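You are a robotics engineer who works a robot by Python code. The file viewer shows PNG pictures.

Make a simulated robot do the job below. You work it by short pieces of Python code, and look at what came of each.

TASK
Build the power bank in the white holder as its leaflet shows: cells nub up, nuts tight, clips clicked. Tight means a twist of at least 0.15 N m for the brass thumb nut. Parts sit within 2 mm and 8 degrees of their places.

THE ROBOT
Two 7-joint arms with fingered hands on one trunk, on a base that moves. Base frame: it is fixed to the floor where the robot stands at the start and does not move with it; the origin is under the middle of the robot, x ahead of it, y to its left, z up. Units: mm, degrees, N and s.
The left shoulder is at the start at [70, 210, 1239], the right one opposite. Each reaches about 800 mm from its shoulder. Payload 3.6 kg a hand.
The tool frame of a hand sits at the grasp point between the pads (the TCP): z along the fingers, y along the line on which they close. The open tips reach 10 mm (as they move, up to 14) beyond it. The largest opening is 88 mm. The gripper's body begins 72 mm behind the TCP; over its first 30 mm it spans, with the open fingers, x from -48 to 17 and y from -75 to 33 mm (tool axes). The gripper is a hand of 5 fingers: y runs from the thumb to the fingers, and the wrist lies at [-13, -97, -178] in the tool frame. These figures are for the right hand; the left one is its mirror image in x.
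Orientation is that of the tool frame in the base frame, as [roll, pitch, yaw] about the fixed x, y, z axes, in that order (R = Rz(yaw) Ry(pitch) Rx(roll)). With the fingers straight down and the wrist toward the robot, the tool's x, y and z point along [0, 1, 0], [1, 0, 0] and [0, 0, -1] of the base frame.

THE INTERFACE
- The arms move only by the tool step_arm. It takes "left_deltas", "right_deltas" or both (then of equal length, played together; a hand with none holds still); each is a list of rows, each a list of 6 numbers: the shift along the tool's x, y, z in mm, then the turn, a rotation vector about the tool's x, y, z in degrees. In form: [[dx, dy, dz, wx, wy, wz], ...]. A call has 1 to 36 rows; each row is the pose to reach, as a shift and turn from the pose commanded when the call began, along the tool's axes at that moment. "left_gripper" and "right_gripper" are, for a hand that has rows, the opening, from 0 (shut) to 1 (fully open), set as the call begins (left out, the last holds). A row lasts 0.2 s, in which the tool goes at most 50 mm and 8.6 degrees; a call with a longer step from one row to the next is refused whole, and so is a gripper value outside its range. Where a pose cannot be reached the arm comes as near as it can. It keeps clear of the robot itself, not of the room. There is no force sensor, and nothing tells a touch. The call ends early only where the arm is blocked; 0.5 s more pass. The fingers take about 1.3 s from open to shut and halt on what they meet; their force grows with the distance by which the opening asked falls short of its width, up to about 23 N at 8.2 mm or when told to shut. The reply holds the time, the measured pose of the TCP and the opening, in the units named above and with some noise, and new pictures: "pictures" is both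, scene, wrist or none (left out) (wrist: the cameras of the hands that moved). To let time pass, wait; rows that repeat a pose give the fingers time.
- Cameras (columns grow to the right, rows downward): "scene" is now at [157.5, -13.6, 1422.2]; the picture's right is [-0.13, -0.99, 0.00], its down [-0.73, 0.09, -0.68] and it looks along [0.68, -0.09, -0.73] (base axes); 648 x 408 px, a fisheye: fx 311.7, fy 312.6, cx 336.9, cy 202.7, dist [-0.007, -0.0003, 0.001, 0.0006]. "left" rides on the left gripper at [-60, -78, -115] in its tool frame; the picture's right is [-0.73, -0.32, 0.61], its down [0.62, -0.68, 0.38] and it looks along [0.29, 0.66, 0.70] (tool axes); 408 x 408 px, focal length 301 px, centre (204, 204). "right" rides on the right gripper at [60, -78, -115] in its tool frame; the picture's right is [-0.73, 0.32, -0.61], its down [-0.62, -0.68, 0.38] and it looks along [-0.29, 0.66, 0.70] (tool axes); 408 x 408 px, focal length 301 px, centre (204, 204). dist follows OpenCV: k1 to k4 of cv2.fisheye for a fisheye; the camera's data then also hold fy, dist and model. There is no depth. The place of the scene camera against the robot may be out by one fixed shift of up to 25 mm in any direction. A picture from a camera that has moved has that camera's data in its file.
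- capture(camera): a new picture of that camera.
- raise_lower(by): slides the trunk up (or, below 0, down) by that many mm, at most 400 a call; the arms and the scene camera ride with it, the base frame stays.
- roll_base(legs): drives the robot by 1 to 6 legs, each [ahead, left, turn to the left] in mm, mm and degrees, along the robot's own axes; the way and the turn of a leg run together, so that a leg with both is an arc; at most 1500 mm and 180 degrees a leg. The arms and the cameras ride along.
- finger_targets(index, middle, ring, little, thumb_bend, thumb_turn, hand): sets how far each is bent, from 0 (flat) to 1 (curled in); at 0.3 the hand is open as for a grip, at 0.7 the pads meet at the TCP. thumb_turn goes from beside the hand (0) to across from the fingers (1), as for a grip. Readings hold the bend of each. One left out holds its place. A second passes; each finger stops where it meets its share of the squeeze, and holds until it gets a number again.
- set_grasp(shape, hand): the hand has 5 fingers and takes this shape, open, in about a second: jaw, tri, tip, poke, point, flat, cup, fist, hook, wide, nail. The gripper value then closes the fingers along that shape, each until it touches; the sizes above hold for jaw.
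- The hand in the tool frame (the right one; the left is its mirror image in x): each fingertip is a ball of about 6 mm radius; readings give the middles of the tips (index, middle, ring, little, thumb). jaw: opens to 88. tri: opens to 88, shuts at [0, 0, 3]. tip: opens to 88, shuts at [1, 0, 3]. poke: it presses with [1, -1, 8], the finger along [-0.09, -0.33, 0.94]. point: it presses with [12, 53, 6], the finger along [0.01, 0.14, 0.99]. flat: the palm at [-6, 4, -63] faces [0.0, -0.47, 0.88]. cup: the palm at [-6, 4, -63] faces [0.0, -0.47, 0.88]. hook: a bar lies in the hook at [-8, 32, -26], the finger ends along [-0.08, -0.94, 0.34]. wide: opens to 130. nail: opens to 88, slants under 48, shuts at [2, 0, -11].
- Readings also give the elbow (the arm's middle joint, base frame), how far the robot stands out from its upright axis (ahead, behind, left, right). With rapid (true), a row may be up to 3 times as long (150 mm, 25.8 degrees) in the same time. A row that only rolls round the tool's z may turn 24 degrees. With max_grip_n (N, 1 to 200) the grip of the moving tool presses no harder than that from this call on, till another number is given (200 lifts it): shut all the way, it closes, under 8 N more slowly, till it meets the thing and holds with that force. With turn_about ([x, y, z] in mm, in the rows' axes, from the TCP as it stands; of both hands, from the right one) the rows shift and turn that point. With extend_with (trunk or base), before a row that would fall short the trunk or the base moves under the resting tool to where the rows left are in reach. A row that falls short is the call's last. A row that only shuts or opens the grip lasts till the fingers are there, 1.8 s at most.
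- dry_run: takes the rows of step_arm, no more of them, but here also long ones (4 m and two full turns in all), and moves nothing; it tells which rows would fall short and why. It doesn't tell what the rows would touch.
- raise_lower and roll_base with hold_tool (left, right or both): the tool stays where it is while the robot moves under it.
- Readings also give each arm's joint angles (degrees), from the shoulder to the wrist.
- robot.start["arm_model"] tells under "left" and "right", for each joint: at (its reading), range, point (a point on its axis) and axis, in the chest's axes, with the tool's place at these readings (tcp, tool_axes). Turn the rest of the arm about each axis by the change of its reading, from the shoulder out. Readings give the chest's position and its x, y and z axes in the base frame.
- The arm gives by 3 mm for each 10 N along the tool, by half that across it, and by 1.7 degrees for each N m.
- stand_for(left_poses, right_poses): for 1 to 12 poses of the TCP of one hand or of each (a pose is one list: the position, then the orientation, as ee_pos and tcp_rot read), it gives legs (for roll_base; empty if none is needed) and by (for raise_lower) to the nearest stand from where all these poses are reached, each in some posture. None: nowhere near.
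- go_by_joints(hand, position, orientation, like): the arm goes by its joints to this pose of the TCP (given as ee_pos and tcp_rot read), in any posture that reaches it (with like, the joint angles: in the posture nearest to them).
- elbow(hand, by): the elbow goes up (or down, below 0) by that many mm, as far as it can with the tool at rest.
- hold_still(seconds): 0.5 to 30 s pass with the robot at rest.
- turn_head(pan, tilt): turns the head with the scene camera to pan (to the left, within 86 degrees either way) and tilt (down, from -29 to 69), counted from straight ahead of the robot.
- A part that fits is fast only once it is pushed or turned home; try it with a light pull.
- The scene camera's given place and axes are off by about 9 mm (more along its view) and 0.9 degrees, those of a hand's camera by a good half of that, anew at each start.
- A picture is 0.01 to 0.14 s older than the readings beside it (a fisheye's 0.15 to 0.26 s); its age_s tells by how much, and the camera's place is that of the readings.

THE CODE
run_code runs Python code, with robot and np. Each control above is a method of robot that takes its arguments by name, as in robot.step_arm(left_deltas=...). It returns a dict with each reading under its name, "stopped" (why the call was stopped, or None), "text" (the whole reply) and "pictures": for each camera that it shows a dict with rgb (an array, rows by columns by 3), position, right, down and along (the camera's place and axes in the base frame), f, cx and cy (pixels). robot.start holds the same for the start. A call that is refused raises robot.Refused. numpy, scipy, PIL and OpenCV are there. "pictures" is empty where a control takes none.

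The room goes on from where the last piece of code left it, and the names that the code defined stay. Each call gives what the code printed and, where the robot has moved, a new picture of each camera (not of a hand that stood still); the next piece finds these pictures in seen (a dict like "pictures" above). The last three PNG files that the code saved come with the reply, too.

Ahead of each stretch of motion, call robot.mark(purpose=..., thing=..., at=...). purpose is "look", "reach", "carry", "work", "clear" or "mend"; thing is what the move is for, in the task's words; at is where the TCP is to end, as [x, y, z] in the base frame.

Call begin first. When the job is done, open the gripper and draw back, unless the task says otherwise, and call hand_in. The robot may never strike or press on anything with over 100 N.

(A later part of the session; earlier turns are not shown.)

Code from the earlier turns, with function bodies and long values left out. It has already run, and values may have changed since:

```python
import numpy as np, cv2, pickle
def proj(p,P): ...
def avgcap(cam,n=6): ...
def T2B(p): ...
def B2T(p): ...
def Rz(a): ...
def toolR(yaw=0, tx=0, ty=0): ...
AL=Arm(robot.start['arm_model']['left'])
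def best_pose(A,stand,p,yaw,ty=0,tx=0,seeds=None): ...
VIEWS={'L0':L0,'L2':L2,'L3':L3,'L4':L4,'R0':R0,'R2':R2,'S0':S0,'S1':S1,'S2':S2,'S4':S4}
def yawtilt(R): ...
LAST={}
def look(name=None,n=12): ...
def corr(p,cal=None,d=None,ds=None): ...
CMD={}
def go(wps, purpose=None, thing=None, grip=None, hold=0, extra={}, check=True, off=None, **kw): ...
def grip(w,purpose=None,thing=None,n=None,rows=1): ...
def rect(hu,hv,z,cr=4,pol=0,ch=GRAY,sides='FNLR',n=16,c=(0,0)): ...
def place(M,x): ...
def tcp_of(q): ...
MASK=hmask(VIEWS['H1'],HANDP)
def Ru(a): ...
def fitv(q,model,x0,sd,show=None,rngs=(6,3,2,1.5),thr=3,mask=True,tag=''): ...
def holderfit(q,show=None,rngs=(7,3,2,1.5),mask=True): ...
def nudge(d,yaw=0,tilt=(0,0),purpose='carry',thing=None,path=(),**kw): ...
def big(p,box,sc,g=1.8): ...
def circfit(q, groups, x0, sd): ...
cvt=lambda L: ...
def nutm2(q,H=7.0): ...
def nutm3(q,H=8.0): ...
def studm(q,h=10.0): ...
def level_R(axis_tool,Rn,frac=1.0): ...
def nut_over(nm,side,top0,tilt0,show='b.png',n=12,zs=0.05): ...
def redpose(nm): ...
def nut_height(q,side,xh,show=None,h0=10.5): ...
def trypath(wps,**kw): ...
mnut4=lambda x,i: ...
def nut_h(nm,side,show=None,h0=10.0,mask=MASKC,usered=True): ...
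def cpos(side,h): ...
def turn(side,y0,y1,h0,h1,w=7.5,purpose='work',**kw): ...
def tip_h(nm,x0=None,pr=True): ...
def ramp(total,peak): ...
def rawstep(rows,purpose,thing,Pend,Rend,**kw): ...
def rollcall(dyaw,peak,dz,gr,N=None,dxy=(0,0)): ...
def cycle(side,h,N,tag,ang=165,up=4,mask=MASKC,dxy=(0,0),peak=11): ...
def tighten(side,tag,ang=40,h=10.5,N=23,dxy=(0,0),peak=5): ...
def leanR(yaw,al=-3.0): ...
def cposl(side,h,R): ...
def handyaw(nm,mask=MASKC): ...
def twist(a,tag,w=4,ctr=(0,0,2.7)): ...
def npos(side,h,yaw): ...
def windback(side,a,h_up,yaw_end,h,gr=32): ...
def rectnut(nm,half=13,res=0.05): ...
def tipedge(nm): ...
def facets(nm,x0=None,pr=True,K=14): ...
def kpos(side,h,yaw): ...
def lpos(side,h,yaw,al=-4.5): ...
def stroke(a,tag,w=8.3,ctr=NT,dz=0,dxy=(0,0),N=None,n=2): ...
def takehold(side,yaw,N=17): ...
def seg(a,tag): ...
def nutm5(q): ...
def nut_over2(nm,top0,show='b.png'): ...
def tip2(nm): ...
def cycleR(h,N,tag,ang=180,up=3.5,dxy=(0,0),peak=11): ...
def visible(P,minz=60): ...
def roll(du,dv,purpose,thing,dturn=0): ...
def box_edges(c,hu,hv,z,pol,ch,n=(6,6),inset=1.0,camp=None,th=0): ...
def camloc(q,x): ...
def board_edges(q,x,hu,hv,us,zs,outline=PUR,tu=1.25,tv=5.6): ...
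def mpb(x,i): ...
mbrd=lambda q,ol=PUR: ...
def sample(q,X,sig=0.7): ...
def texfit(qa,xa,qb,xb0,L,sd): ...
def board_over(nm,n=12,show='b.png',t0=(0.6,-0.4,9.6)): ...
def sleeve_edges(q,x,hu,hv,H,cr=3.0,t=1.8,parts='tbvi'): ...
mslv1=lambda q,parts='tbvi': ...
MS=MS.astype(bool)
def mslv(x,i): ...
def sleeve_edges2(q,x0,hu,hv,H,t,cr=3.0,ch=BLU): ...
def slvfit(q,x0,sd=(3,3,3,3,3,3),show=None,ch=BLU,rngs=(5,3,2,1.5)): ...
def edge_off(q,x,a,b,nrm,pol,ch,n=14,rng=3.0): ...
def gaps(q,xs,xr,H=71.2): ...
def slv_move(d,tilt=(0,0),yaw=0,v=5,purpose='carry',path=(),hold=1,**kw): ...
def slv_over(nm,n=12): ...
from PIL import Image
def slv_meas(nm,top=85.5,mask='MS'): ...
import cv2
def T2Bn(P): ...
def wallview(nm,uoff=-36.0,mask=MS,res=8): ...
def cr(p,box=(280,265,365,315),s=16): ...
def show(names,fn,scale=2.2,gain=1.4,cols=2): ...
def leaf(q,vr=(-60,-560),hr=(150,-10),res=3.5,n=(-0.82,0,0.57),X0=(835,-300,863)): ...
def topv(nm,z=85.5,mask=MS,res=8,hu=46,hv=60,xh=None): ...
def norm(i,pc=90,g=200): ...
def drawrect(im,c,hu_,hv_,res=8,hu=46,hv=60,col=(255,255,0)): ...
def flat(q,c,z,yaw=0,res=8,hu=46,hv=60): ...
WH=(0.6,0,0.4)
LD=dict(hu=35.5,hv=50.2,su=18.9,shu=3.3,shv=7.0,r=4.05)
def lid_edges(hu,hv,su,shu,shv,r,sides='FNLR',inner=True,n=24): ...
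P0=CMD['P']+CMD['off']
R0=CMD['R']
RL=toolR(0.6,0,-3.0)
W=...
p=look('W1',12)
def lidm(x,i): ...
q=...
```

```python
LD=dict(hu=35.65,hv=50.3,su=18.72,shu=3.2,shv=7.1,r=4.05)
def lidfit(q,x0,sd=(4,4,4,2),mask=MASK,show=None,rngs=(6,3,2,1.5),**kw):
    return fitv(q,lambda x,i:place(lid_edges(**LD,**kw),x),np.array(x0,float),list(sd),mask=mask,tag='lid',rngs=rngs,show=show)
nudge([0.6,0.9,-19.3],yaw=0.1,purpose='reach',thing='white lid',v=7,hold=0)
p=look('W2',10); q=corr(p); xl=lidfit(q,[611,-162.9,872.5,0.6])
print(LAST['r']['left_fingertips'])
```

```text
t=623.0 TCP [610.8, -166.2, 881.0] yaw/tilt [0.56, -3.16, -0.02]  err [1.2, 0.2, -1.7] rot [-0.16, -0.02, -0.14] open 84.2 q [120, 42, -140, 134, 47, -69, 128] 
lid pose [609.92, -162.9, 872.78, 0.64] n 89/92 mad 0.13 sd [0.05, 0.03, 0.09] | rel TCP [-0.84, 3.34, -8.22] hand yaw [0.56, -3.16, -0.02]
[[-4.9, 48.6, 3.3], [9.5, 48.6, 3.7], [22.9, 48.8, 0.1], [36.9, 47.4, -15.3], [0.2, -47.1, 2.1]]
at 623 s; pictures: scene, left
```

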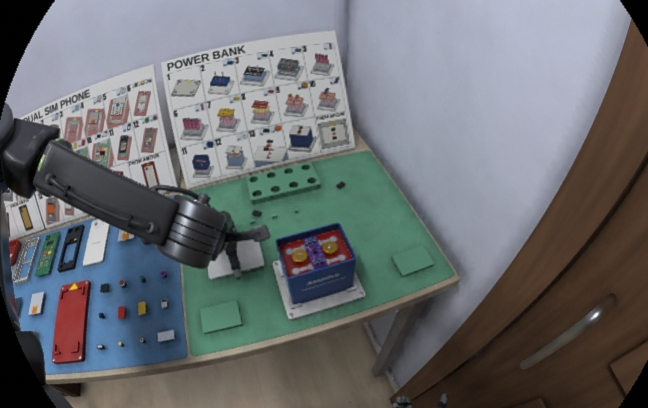

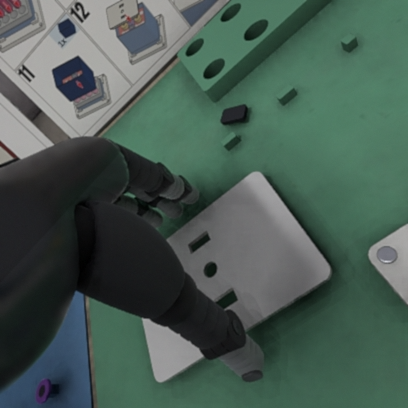

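```python
nudge([-0.8,0.4,-1.3],purpose='reach',thing='white lid',v=3,hold=0)
grip(0,'reach','white lid',10)
p=look('W3',8); q=corr(p); xl=lidfit(q,[609.9,-162.9,872.8,0.6],mask=MS)
print(LAST['r']['left_fingertips'])
Image.fromarray(np.clip(VIEWS['W3']['rgb']*1.5,0,255).astype(np.uint8)).resize((1020,1020),Image.LANCZOS).save('a.png')
```

```text
t=623.6 TCP [609.3, -165.5, 878.9] yaw/tilt [0.37, -3.22, 0.04]  err [0.5, 0.5, -2.5] rot [-0.22, 0.04, -0.33] open 84.2 q [119, 42, -140, 134, 47, -69, 128] 
t=625.3 TCP [608.9, -165.3, 879.3] yaw/tilt [0.36, -3.2, 0.04]  err [0.1, 0.7, -2.1] rot [-0.2, 0.04, -0.34] open 59.1 q [119, 42, -140, 134, 47, -69, 128] 
   tips [-4.8, 34.8, 4.1] [0.2, -32.9, 2.7] bend [0.44, 0.39, 0.53, 0.33, 0.45, 0.99]
lid pose [607.95, -163.08, 872.24, 0.75] n 95/100 mad 0.13 sd [0.05, 0.03, 0.08] | rel TCP [-0.95, 2.26, -7.03] hand yaw [0.36, -3.2, 0.04]
[[-4.8, 34.8, 4.1], [9.0, 39.5, 3.2], [22.4, 25.5, 0.4], [36.1, 46.2, -14.7], [0.2, -32.9, 2.7]]
at 625 s; pictures: scene, left, a.png
```

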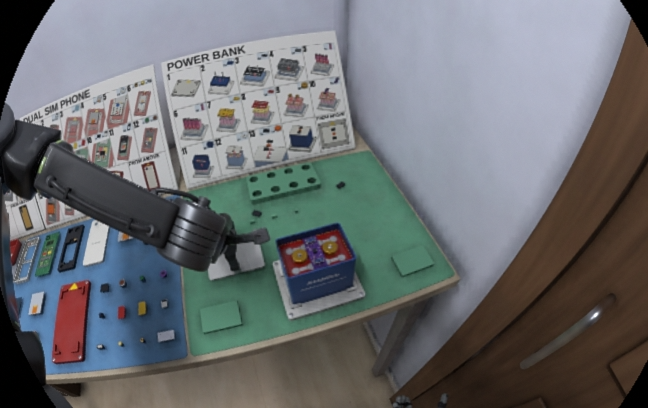

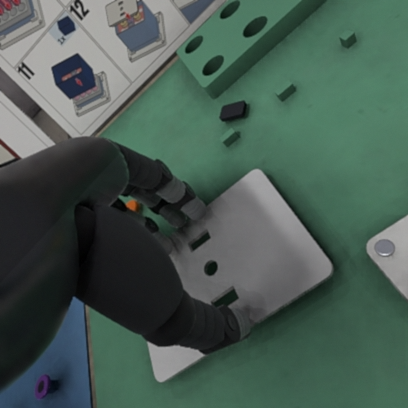

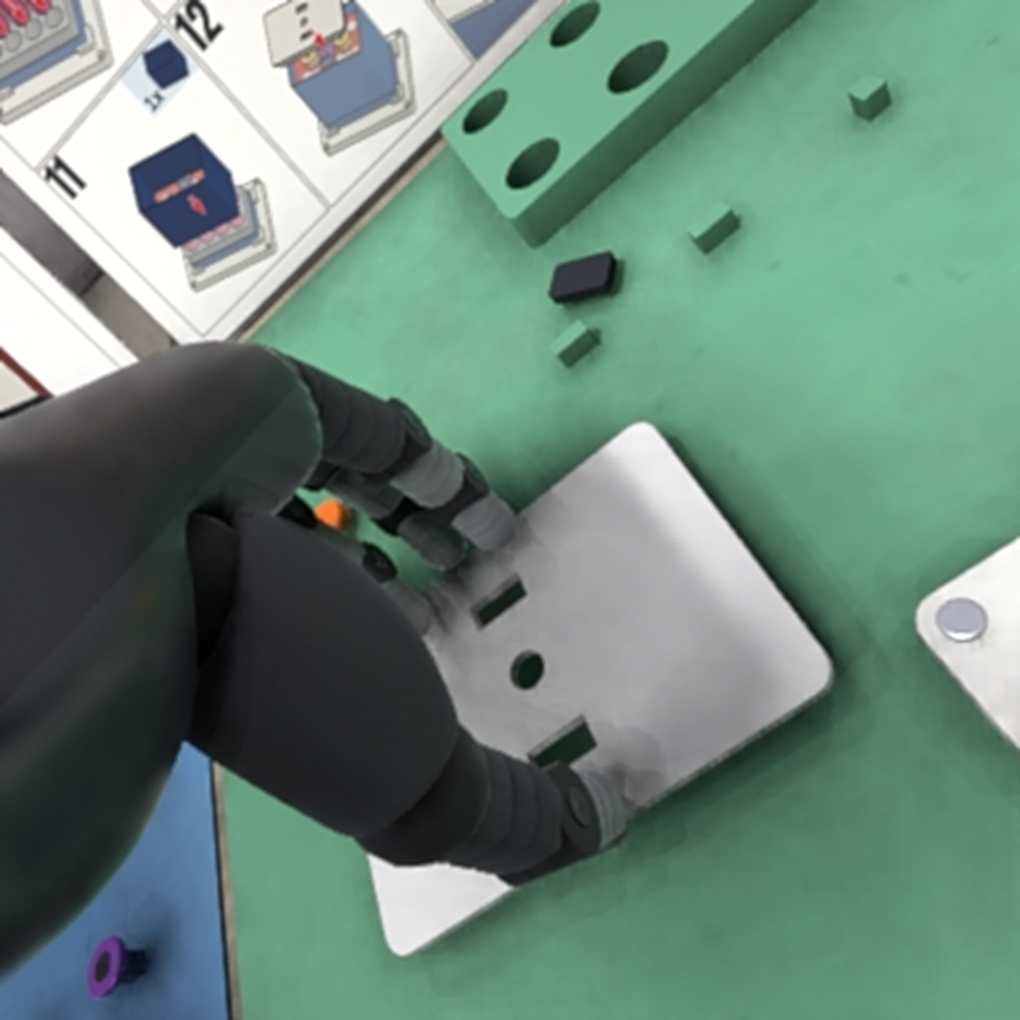

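```python
nudge([0,0,16],purpose='carry',thing='white lid',path=[[0,0,2],[0,0,5],[0,0,10]],v=6,hold=0)
p=look('W4',10); q=corr(p); Pn,Rn=tcp_of(q)
xl=lidfit(q,np.r_[Pn+[-0.9,2.3,-9],0.7,0,0],sd=(3,3,3,2,4,4),mask=MS,show='a.png')
print(LAST['r']['left_fingertips'],'tool',(Rn.T@T2B(xl[:3]-Pn)).round(2))
```

```text
t=626.5 TCP [609.7, -166.5, 894.1] yaw/tilt [0.46, -3.28, 0.03]  err [0.9, -0.5, -3.3] rot [-0.28, 0.02, -0.24] open 56.8 q [123, 42, -140, 135, 50, -69, 126] 
lid pose [610.57, -164.25, 886.44, -0.5, -2.42, -1.07] n 79/96 mad 0.26 sd [0.11, 0.05, 0.17] | rel TCP [0.83, 2.26, -7.69] hand yaw [0.46, -3.28, 0.03]
[[-4.5, 35.7, 4.1], [9.4, 38.3, 3.0], [22.1, 32.0, 0.0], [35.2, 34.1, -10.5], [0.6, -31.2, 3.8]] tool [2.68 0.85 7.55]
at 627 s; pictures: scene, left, a.png
```

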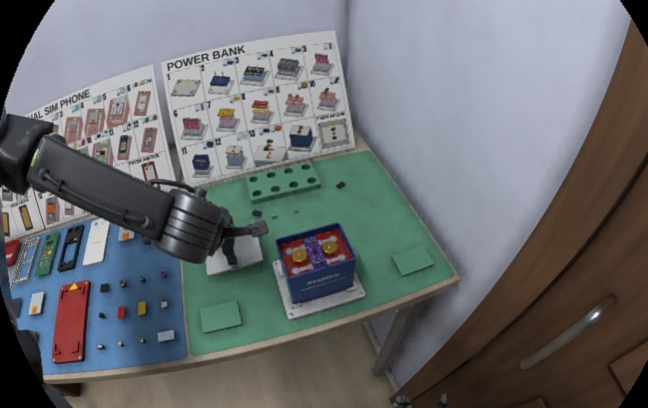

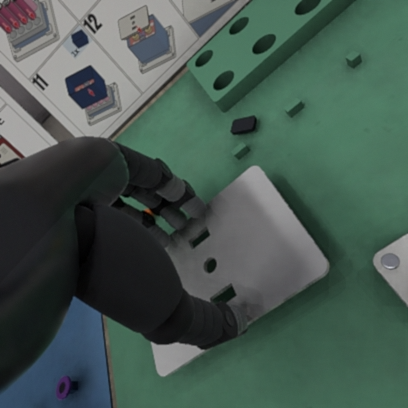

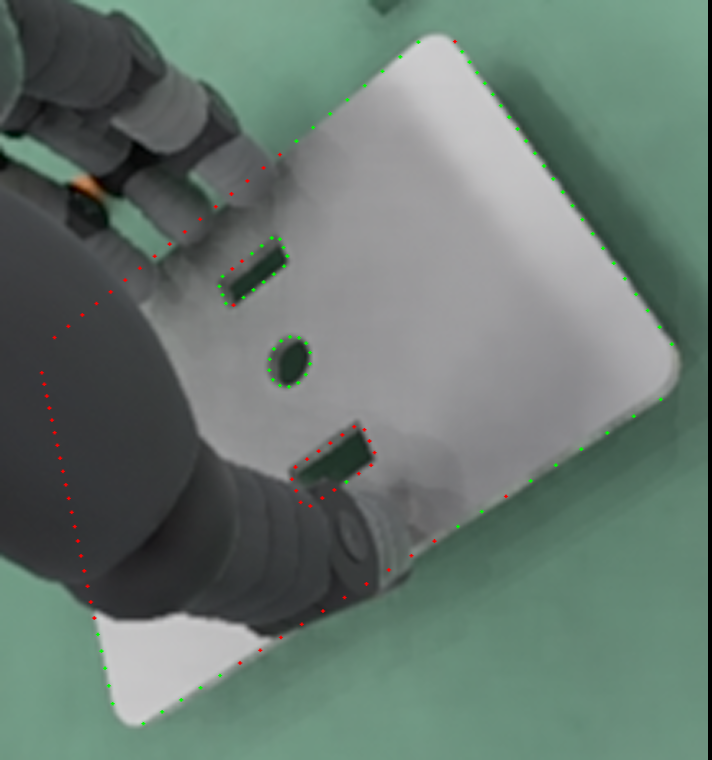

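```python
GRN=(-0.5,1,-0.5)
def flatpose(q,x,res=8,hu=46,hv=60,dz=0):
    us=np.arange(hu,-hu,-1/res); vs=np.arange(hv,-hv,-1/res); V,U=np.meshgrid(vs,us)
    M=np.zeros((U.size,13)); M[:,0]=U.ravel(); M[:,1]=V.ravel(); M[:,2]=dz
    P=place(M,x)[:,:3]
    px=np.asarray(proj(q,T2Bn(P))).reshape(U.shape+(-1,))
    return cv2.remap(q['rgb'].astype(np.float32),px[...,0].astype(np.float32),px[...,1].astype(np.float32),cv2.INTER_CUBIC)
g=VIEWS['W4']['rgb'].astype(float)
# mask of the hand in this grip
ML=np.zeros((408,408),np.uint8)
cv2.fillPoly(ML,[np.array([(0,160),(95,132),(130,140),(165,158),(195,183),(210,205),(196,224),(178,236),(172,254),(186,287),(215,300),(240,300),(252,325),(232,343),(205,353),(150,350),(75,302),(0,395)],np.int32)],1)
ML=ML.astype(bool)
def lid2(x,i,th=None):
    t=x[6] if th is None else th
    hu,hv=LD['hu'],LD['hv']
    o=[rect(hu,hv,0,5,-1,WH,'FL',24),rect(hu,hv,0,5,-1,WH,'R',24),rect(hu,hv,-t,5,1,GRN,'N',24),lid_edges(**LD,sides='')]
    return place(np.vstack(o),x[:6])
x=fitv(q,lid2,np.r_[xl,2.5],[3,3,3,2,4,4,2],mask=ML,tag='lid',rngs=(3,2,1.5),show='a.png')
Image.fromarray(drawrect(norm(flatpose(q,x[:6],res=12),95,235),(0,0),35.65,50.3,res=12,col=(255,0,0))).save('b.png')
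```

```text
lid pose [610.53, -164.3, 886.77, -0.27, -2.85, 0.11, 1.89] n 81/90 mad 0.16 sd [0.12, 0.04, 0.17] | rel TCP [0.79, 2.21, -7.36] hand yaw [0.46, -3.28, 0.03]
at 627 s; pictures: a.png, b.png
```

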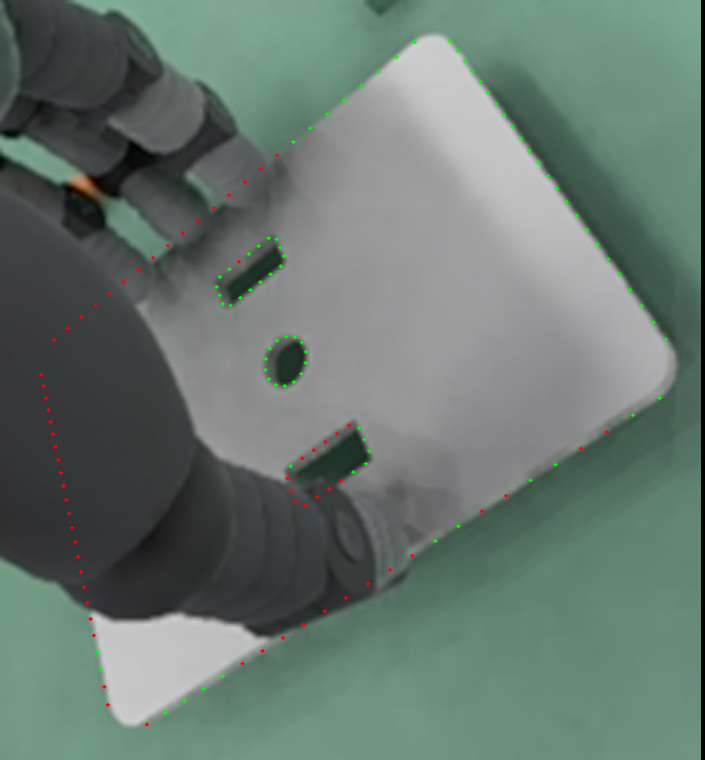

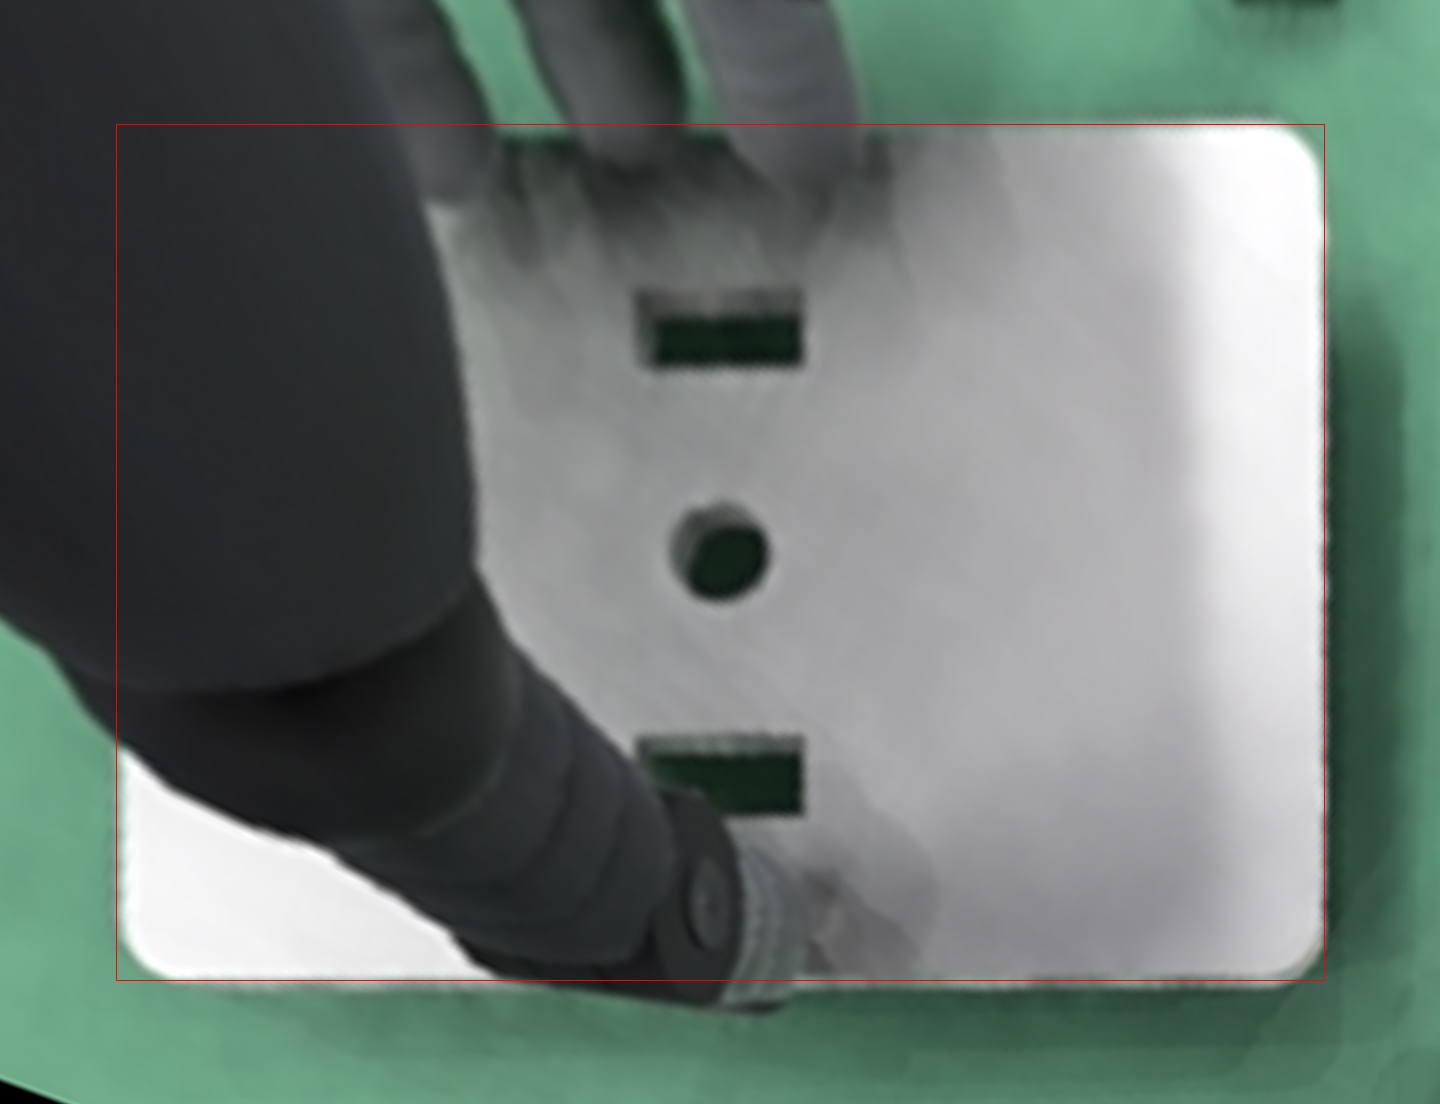

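```python
xl=np.r_[x[:3],-0.25,-2.4,0.0]
LT=Rn.T@T2B(xl[:3]-Pn); print(LT)
R=Rz(0.85)@Ru(2.4)@CMD['R']; print(yawtilt(R))
off=CMD['off']; P0=CMD['P']+off
C=np.array([520.75,-292.3,872.5+85.6+2.6+13])   # lid top centre, commanded frame
tgt=C-B2T(R@LT)+off
W=[(P0+[-3,-2,35],R,20),(P0+[-14,-14,78],R,28),(np.array([565,-225,990.]),R,30),(tgt+[8,12,5],R,26),(tgt,R,8)]
print(tgt,trypath(W))
go(W,'carry','white lid',hold=1)
p=look('W5',12); q=corr(p); Pn,Rn=tcp_of(q)
Image.fromarray(np.clip(VIEWS['W5']['rgb']*1.3,0,255).astype(np.uint8)).resize((1224,1224),Image.LANCZOS).save('a.png')
xh=holderfit(q,mask=ML)
```

```text
[2.61683551 0.81048657 7.21941911]
[ 1.54938604 -0.6001789  -0.02931223]
[ 519.50481091 -294.06215482  978.94601854] (11, 'every row is in reach\nleft fingertips at the last pose, as now bent (base frame): [[622.0, -111.0, 975.0], [619.0, -97.0, 976.0], [608.0, -86.0, 978.0], [606.0, -73.0, 988.0], [556.0, -128.0, 976.0]]')
t=629.2 TCP [519.3, -295.3, 978.1] yaw/tilt [1.38, -0.54, 0.01]  err [-0.7, -0.4, -2.8] rot [0.06, 0.04, -0.17] open 56.5 q [136, 9, -124, 127, 86, -70, 135] 
holder pose [521.7, -291.84, 870.34, 0.41] n 83/88 mad 0.07 sd [0.04, 0.04, 0.14] | rel TCP [2.41, 3.43, -107.79] hand yaw [1.38, -0.54, 0.01]
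at 629 s; pictures: scene, left, a.png
```

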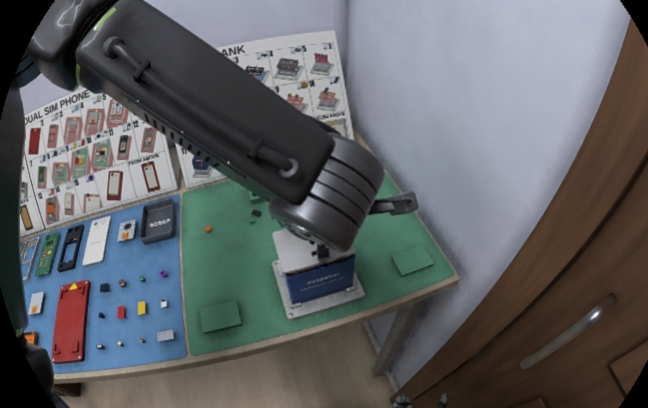

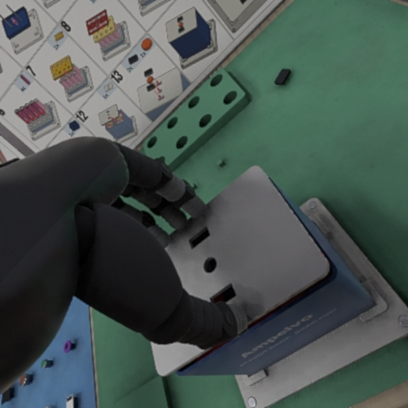

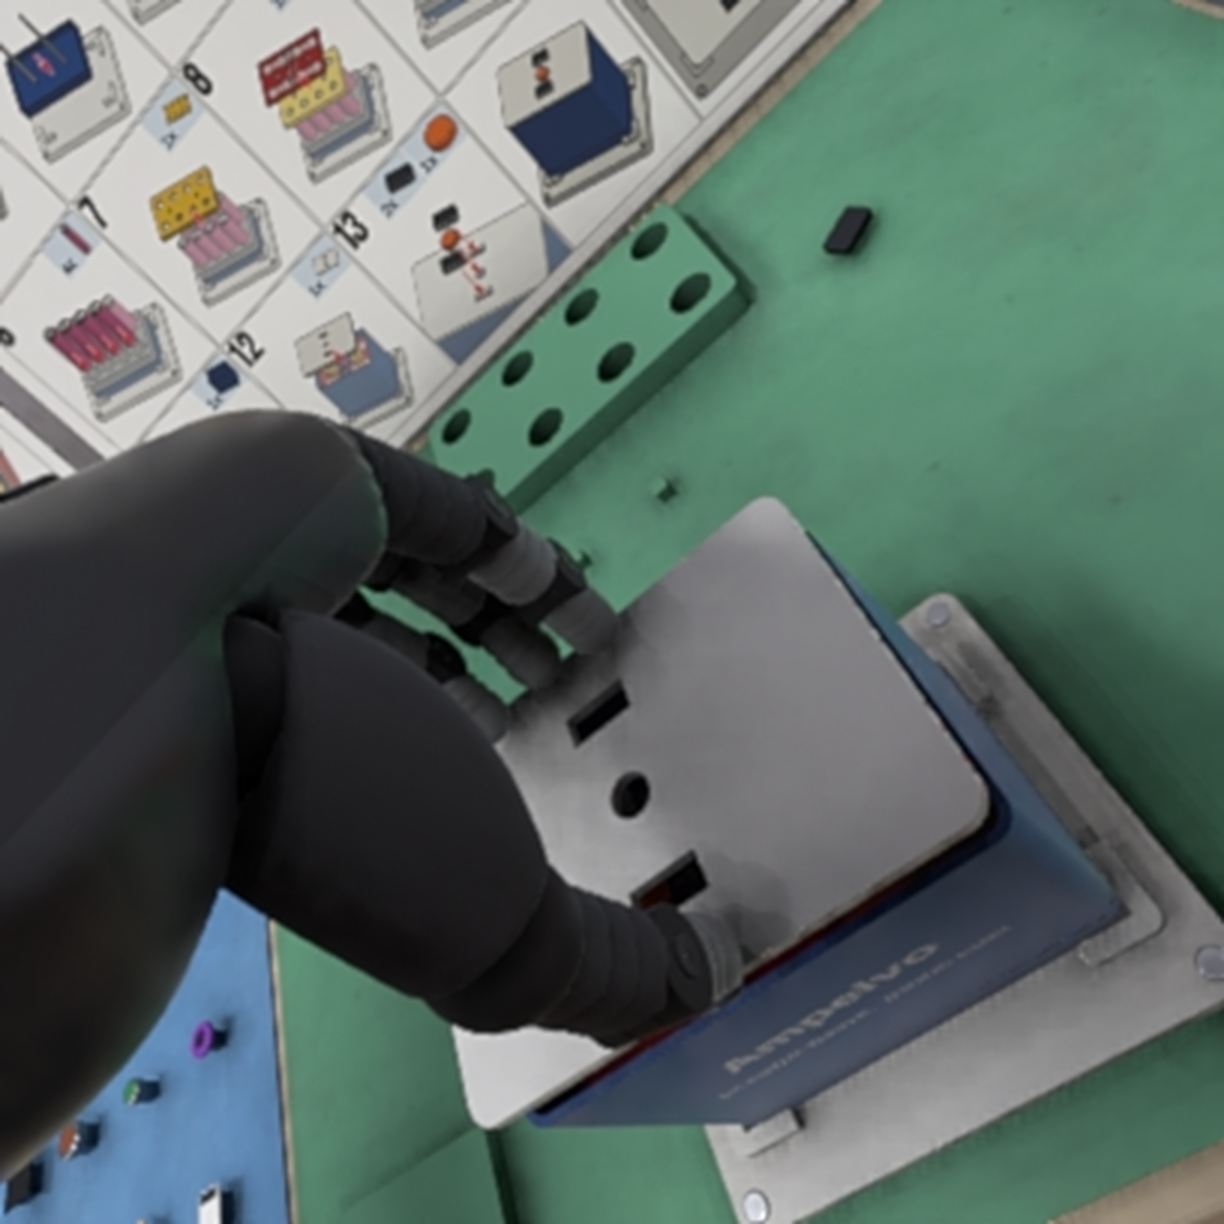

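```python
def lid3(x,i):
    hu,hv=LD['hu'],LD['hv']
    o=[rect(hu,hv,0,5,-1,(1,-1,0),'FL',24),rect(hu,hv,-2.6,5,-1,(1,0,0),'R',24),rect(hu,hv,-2.6,5,-1,(0.3,0.7,0),'N',24),lid_edges(**LD,sides='')]
    return place(np.vstack(o),x[:6])
def lid_over(nm,n=12,show='a.png'):
    p=look(nm,n) if n else VIEWS[nm]; q=corr(p); Pn,Rn=tcp_of(q)
    x=fitv(q,lid3,np.r_[Pn+B2T(Rn@LT),0.6,0,0],[3,3,3,2,3,3],mask=ML,tag='lid',rngs=(4,3,2,1.5),show=show)
    xh=holderfit(q,mask=ML)
    print('  tool',(Rn.T@T2B(x[:3]-Pn)).round(2),'lid - holder',(x[:3]-xh[:3]).round(2),'yaw/tilt',x[3:].round(2))
    return x,xh,q
x,xh,q=lid_over('W5',0)
Image.fromarray(drawrect(norm(flatpose(q,x[:6],res=12),95,235),(0,0),35.65,50.3,res=12,col=(255,0,0))).save('b.png')
Image.fromarray(drawrect(norm(topv('W5',mask=ML,res=12),95,255),(-0.55,-0.2),35.5,50.2,res=12)).save('c.png')
```

```text
lid pose [520.11, -292.69, 970.94, 0.5, -0.17, 0.29] n 93/93 mad 0.12 sd [0.08, 0.04, 0.13] | rel TCP [0.82, 2.58, -7.19] hand yaw [1.38, -0.54, 0.01]
holder pose [521.7, -291.84, 870.34, 0.41] n 83/88 mad 0.07 sd [0.04, 0.04, 0.14] | rel TCP [2.41, 3.43, -107.79] hand yaw [1.38, -0.54, 0.01]
  tool [2.63 0.88 7.16] lid - holder [ -1.59  -0.85 100.6 ] yaw/tilt [ 0.5  -0.17  0.29]
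holder pose [521.7, -291.84, 870.34, 0.41] n 83/88 mad 0.07 sd [0.04, 0.04, 0.14] | rel TCP [2.41, 3.43, -107.79] hand yaw [1.38, -0.54, 0.01]
at 629 s; pictures: a.png, b.png, c.png
```

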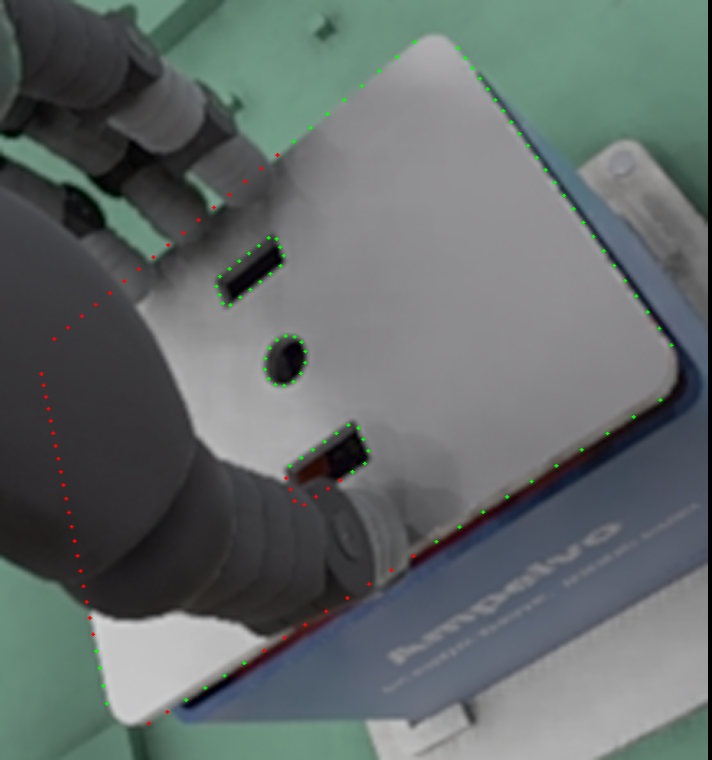

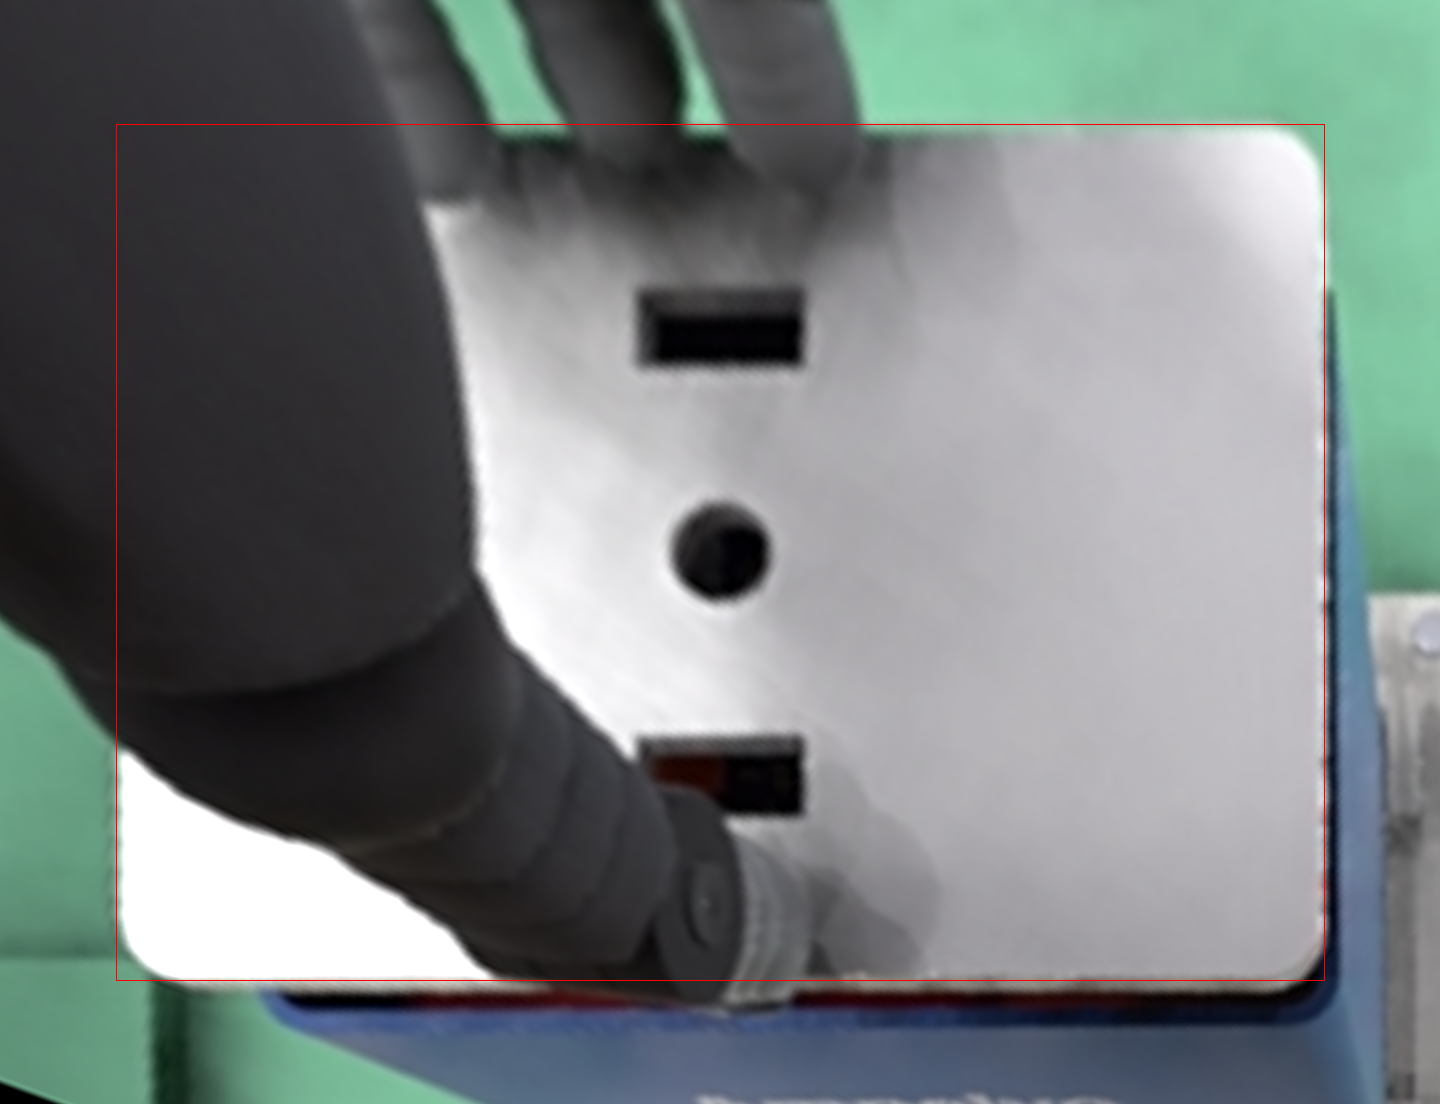

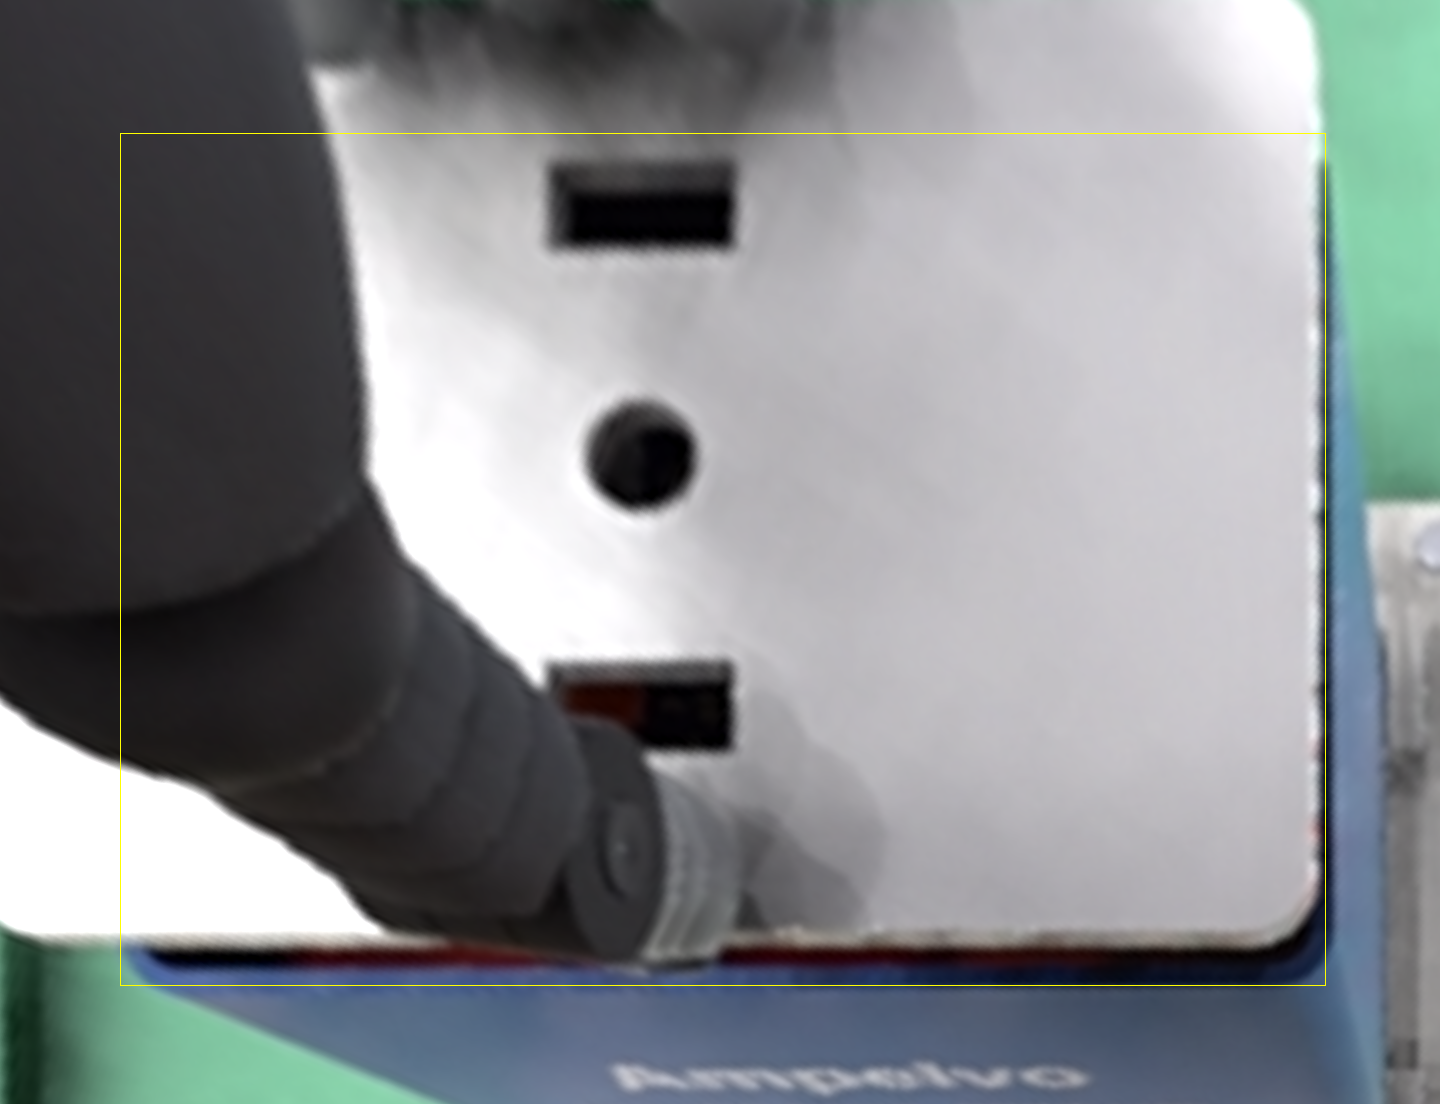

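```python
print(CMD['P'], LAST['r']['time'])
x,xh,q=lid_over('W5b',8,show=None)
d=x[:3]-xh[:3]
if abs(d[2]-100.6)<1 and np.hypot(d[0]+1.59,d[1]+0.85)<1:
    nudge([1.05,0.35,-9],yaw=0.1,tilt=(0.15,-0.2),purpose='carry',thing='white lid',path=[[1.05,0.35,-4]],v=3.5,hold=1)
    x,xh,q=lid_over('W6',12)
    Image.fromarray(drawrect(norm(topv('W6',mask=ML,res=12),95,255),(-0.55,-0.4),35.5,50.2,res=12)).save('c.png')
```

```text
[ 520.00481091 -294.86215482  980.94601854] 629.2
lid pose [520.13, -292.68, 970.9, 0.49, -0.13, 0.28] n 92/94 mad 0.10 sd [0.08, 0.04, 0.13] | rel TCP [0.84, 2.59, -7.22] hand yaw [1.38, -0.54, 0.01]
holder pose [521.7, -291.84, 870.34, 0.41] n 84/88 mad 0.08 sd [0.04, 0.04, 0.14] | rel TCP [2.42, 3.43, -107.79] hand yaw [1.38, -0.54, 0.01]
  tool [2.63 0.91 7.2 ] lid - holder [ -1.57  -0.84 100.56] yaw/tilt [ 0.49 -0.13  0.28]
t=630.8 TCP [522.5, -295.2, 969.2] yaw/tilt [1.47, -0.77, -0.46]  err [1.4, -0.7, -2.7] rot [-0.31, -0.23, -0.18] open 20.4 q [135, 8, -125, 127, 84, -70, 136] 
lid pose [522.01, -292.03, 960.57, 1.24, 0.33, 2.0] n 66/78 mad 0.11 sd [0.08, 0.04, 0.13] | rel TCP [-0.47, 3.15, -8.67] hand yaw [1.47, -0.77, -0.46]
holder pose [522.86, -291.16, 870.22, 0.5] n 75/78 mad 0.09 sd [0.04, 0.04, 0.15] | rel TCP [0.38, 4.02, -99.01] hand yaw [1.47, -0.77, -0.46]
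  tool [ 3.28 -0.46  8.62] lid - holder [-0.85 -0.87 90.35] yaw/tilt [1.24 0.33 2.  ]
holder pose [522.86, -291.16, 870.22, 0.5] n 75/78 mad 0.09 sd [0.04, 0.04, 0.15] | rel TCP [0.38, 4.02, -99.01] hand yaw [1.47, -0.77, -0.46]
at 631 s; pictures: scene, left, a.png, c.png
```

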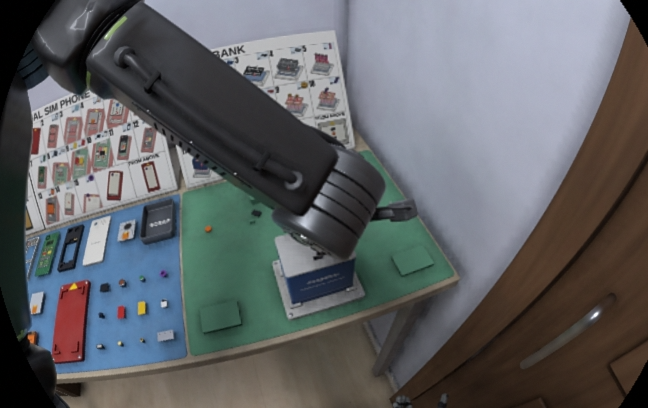

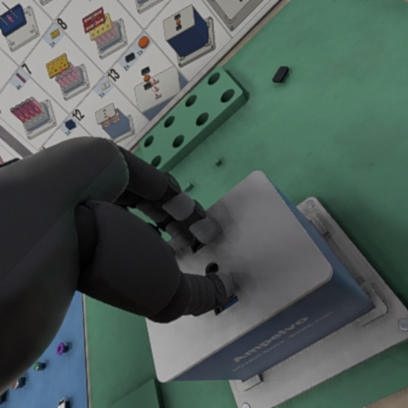

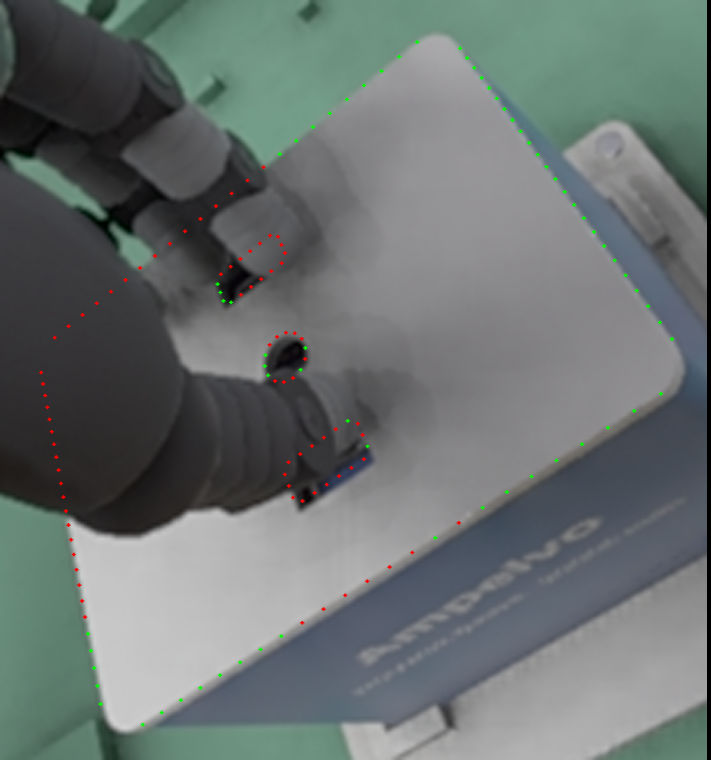

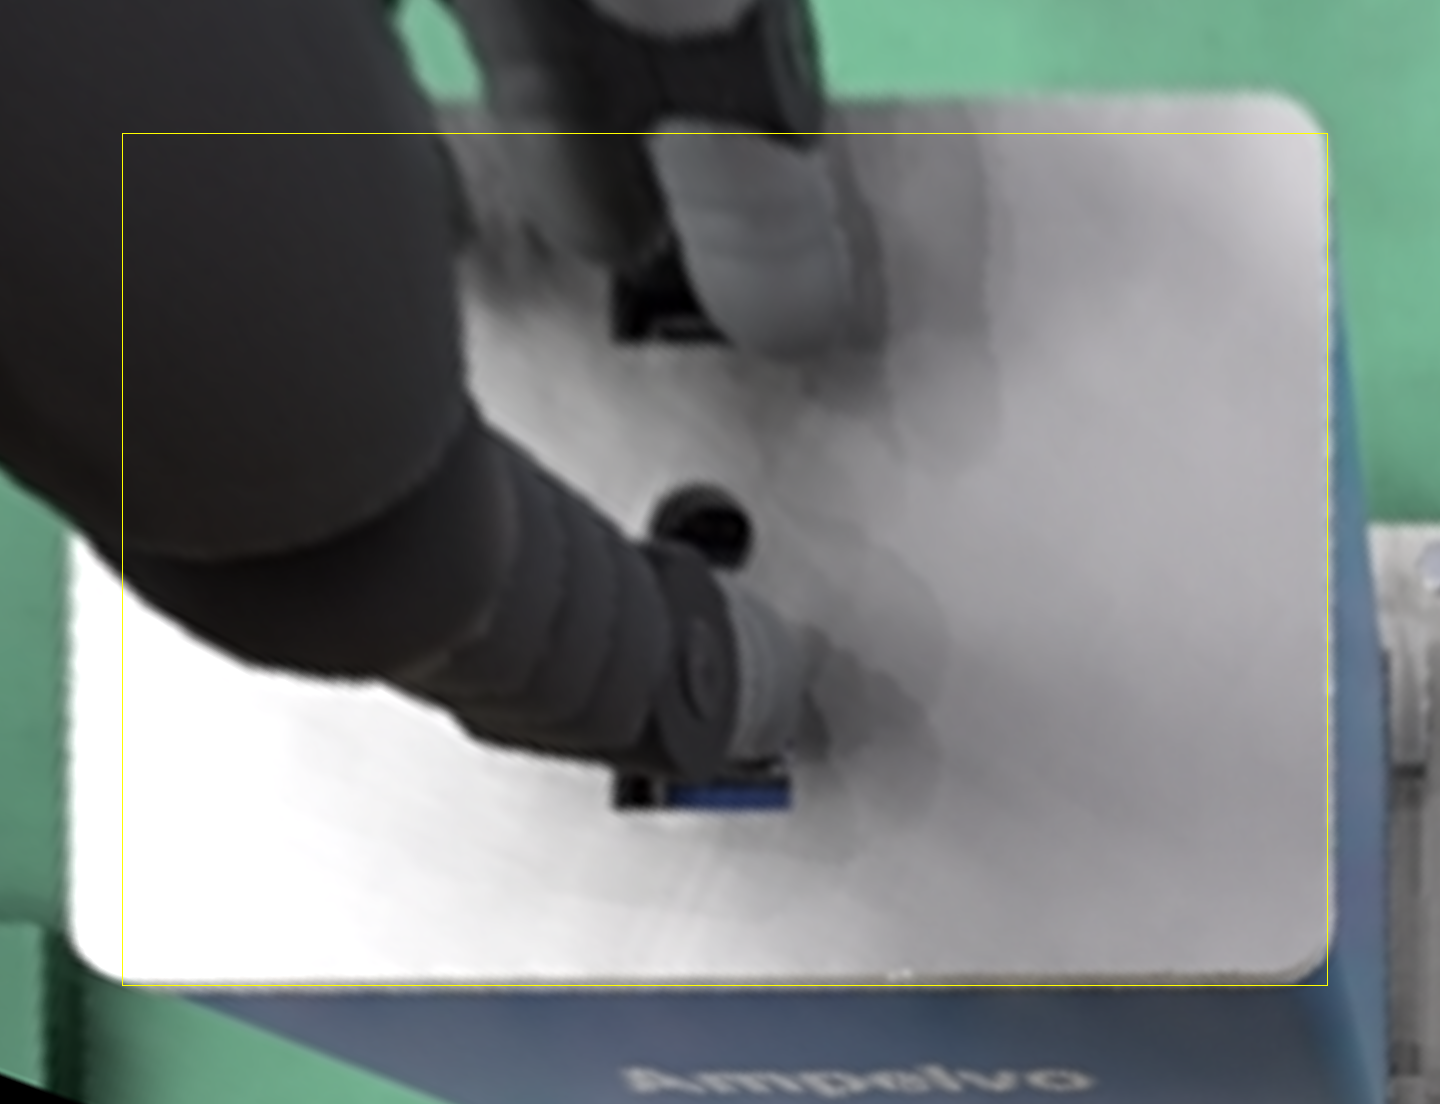

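```python
print(LAST['r']['left_fingertips'],LAST['r']['left_bend'],CMD['P'])
p=look('W7',20); q=corr(p); Pn,Rn=tcp_of(q)
ML2=np.zeros((408,408),np.uint8)
cv2.fillPoly(ML2,[np.array([(0,160),(95,132),(130,140),(170,160),(200,192),(222,215),(226,238),(205,252),(192,254),(180,262),(186,272),(215,268),(232,272),(240,292),(222,312),(165,327),(75,300),(0,395)],np.int32)],1)
ML2=ML2.astype(bool)
def lid4(x,i):
    hu,hv=LD['hu'],LD['hv']
    o=[rect(hu,hv,0,5,-1,(1,-1,0),'F',24),rect(hu,hv,0,5,-1,(1,0,0),'L',24),rect(hu,hv,-2.6,5,-1,(1,0,0),'R',24),rect(hu,hv,-2.6,5,-1,(1,0,-0.3),'N',24),lid_edges(**LD,sides='')]
    return place(np.vstack(o),x[:6])
xh=holderfit(q,mask=ML2)
x=fitv(q,lid4,np.r_[xh[:3]+[-0.6,-0.5,90],0.6,0,0],[3,3,3,2,3,3],mask=ML2,tag='lid',rngs=(4,3,2,1.5),show='a.png')
print((x[:3]-xh[:3]).round(2))
x4=fitv(q,lid4,np.r_[xh[:3]+[-0.6,-0.5,90],0.6,0,0],[3,3,3,2,0.01,0.01],mask=ML2,tag='lid level',rngs=(4,3,2,1.5))
print((x4[:3]-xh[:3]).round(2))
Image.fromarray(np.clip(p['rgb']*1.3,0,255).astype(np.uint8)).crop((130,150,400,400)).resize((1350,1250),Image.BICUBIC).save('b.png')
ps,_=avgcap('scene',20); VIEWS['SCW7']=ps
Image.fromarray(cr(ps,(268,225,368,315),12)).save('c.png')
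```

```text
[[-5.3, 15.0, 4.5], [8.7, 23.2, 2.8], [23.3, 19.4, 0.1], [35.4, 27.0, -10.1], [0.2, -13.4, 3.1]] [0.61, 0.54, 0.57, 0.52, 0.64, 1.0] [ 521.05481091 -294.51215482  971.94601854]
holder pose [522.86, -291.16, 870.19, 0.51] n 75/77 mad 0.08 sd [0.04, 0.04, 0.15] | rel TCP [0.38, 4.03, -99.04] hand yaw [1.47, -0.77, -0.46]
lid pose [521.15, -292.08, 960.78, 1.07, 0.21, 0.69] n 77/77 mad 0.07 sd [0.08, 0.04, 0.13] | rel TCP [-1.33, 3.1, -8.45] hand yaw [1.47, -0.77, -0.46]
[-1.72 -0.93 90.59]
lid level pose [521.15, -292.11, 961.06, 0.96, 0.0, 0.0] n 69/78 mad 0.12 sd [0.04, 0.03, 0.09] | rel TCP [-1.33, 3.08, -8.18] hand yaw [1.47, -0.77, -0.46]
[-1.71 -0.95 90.86]
at 631 s; pictures: a.png, b.png, c.png
```

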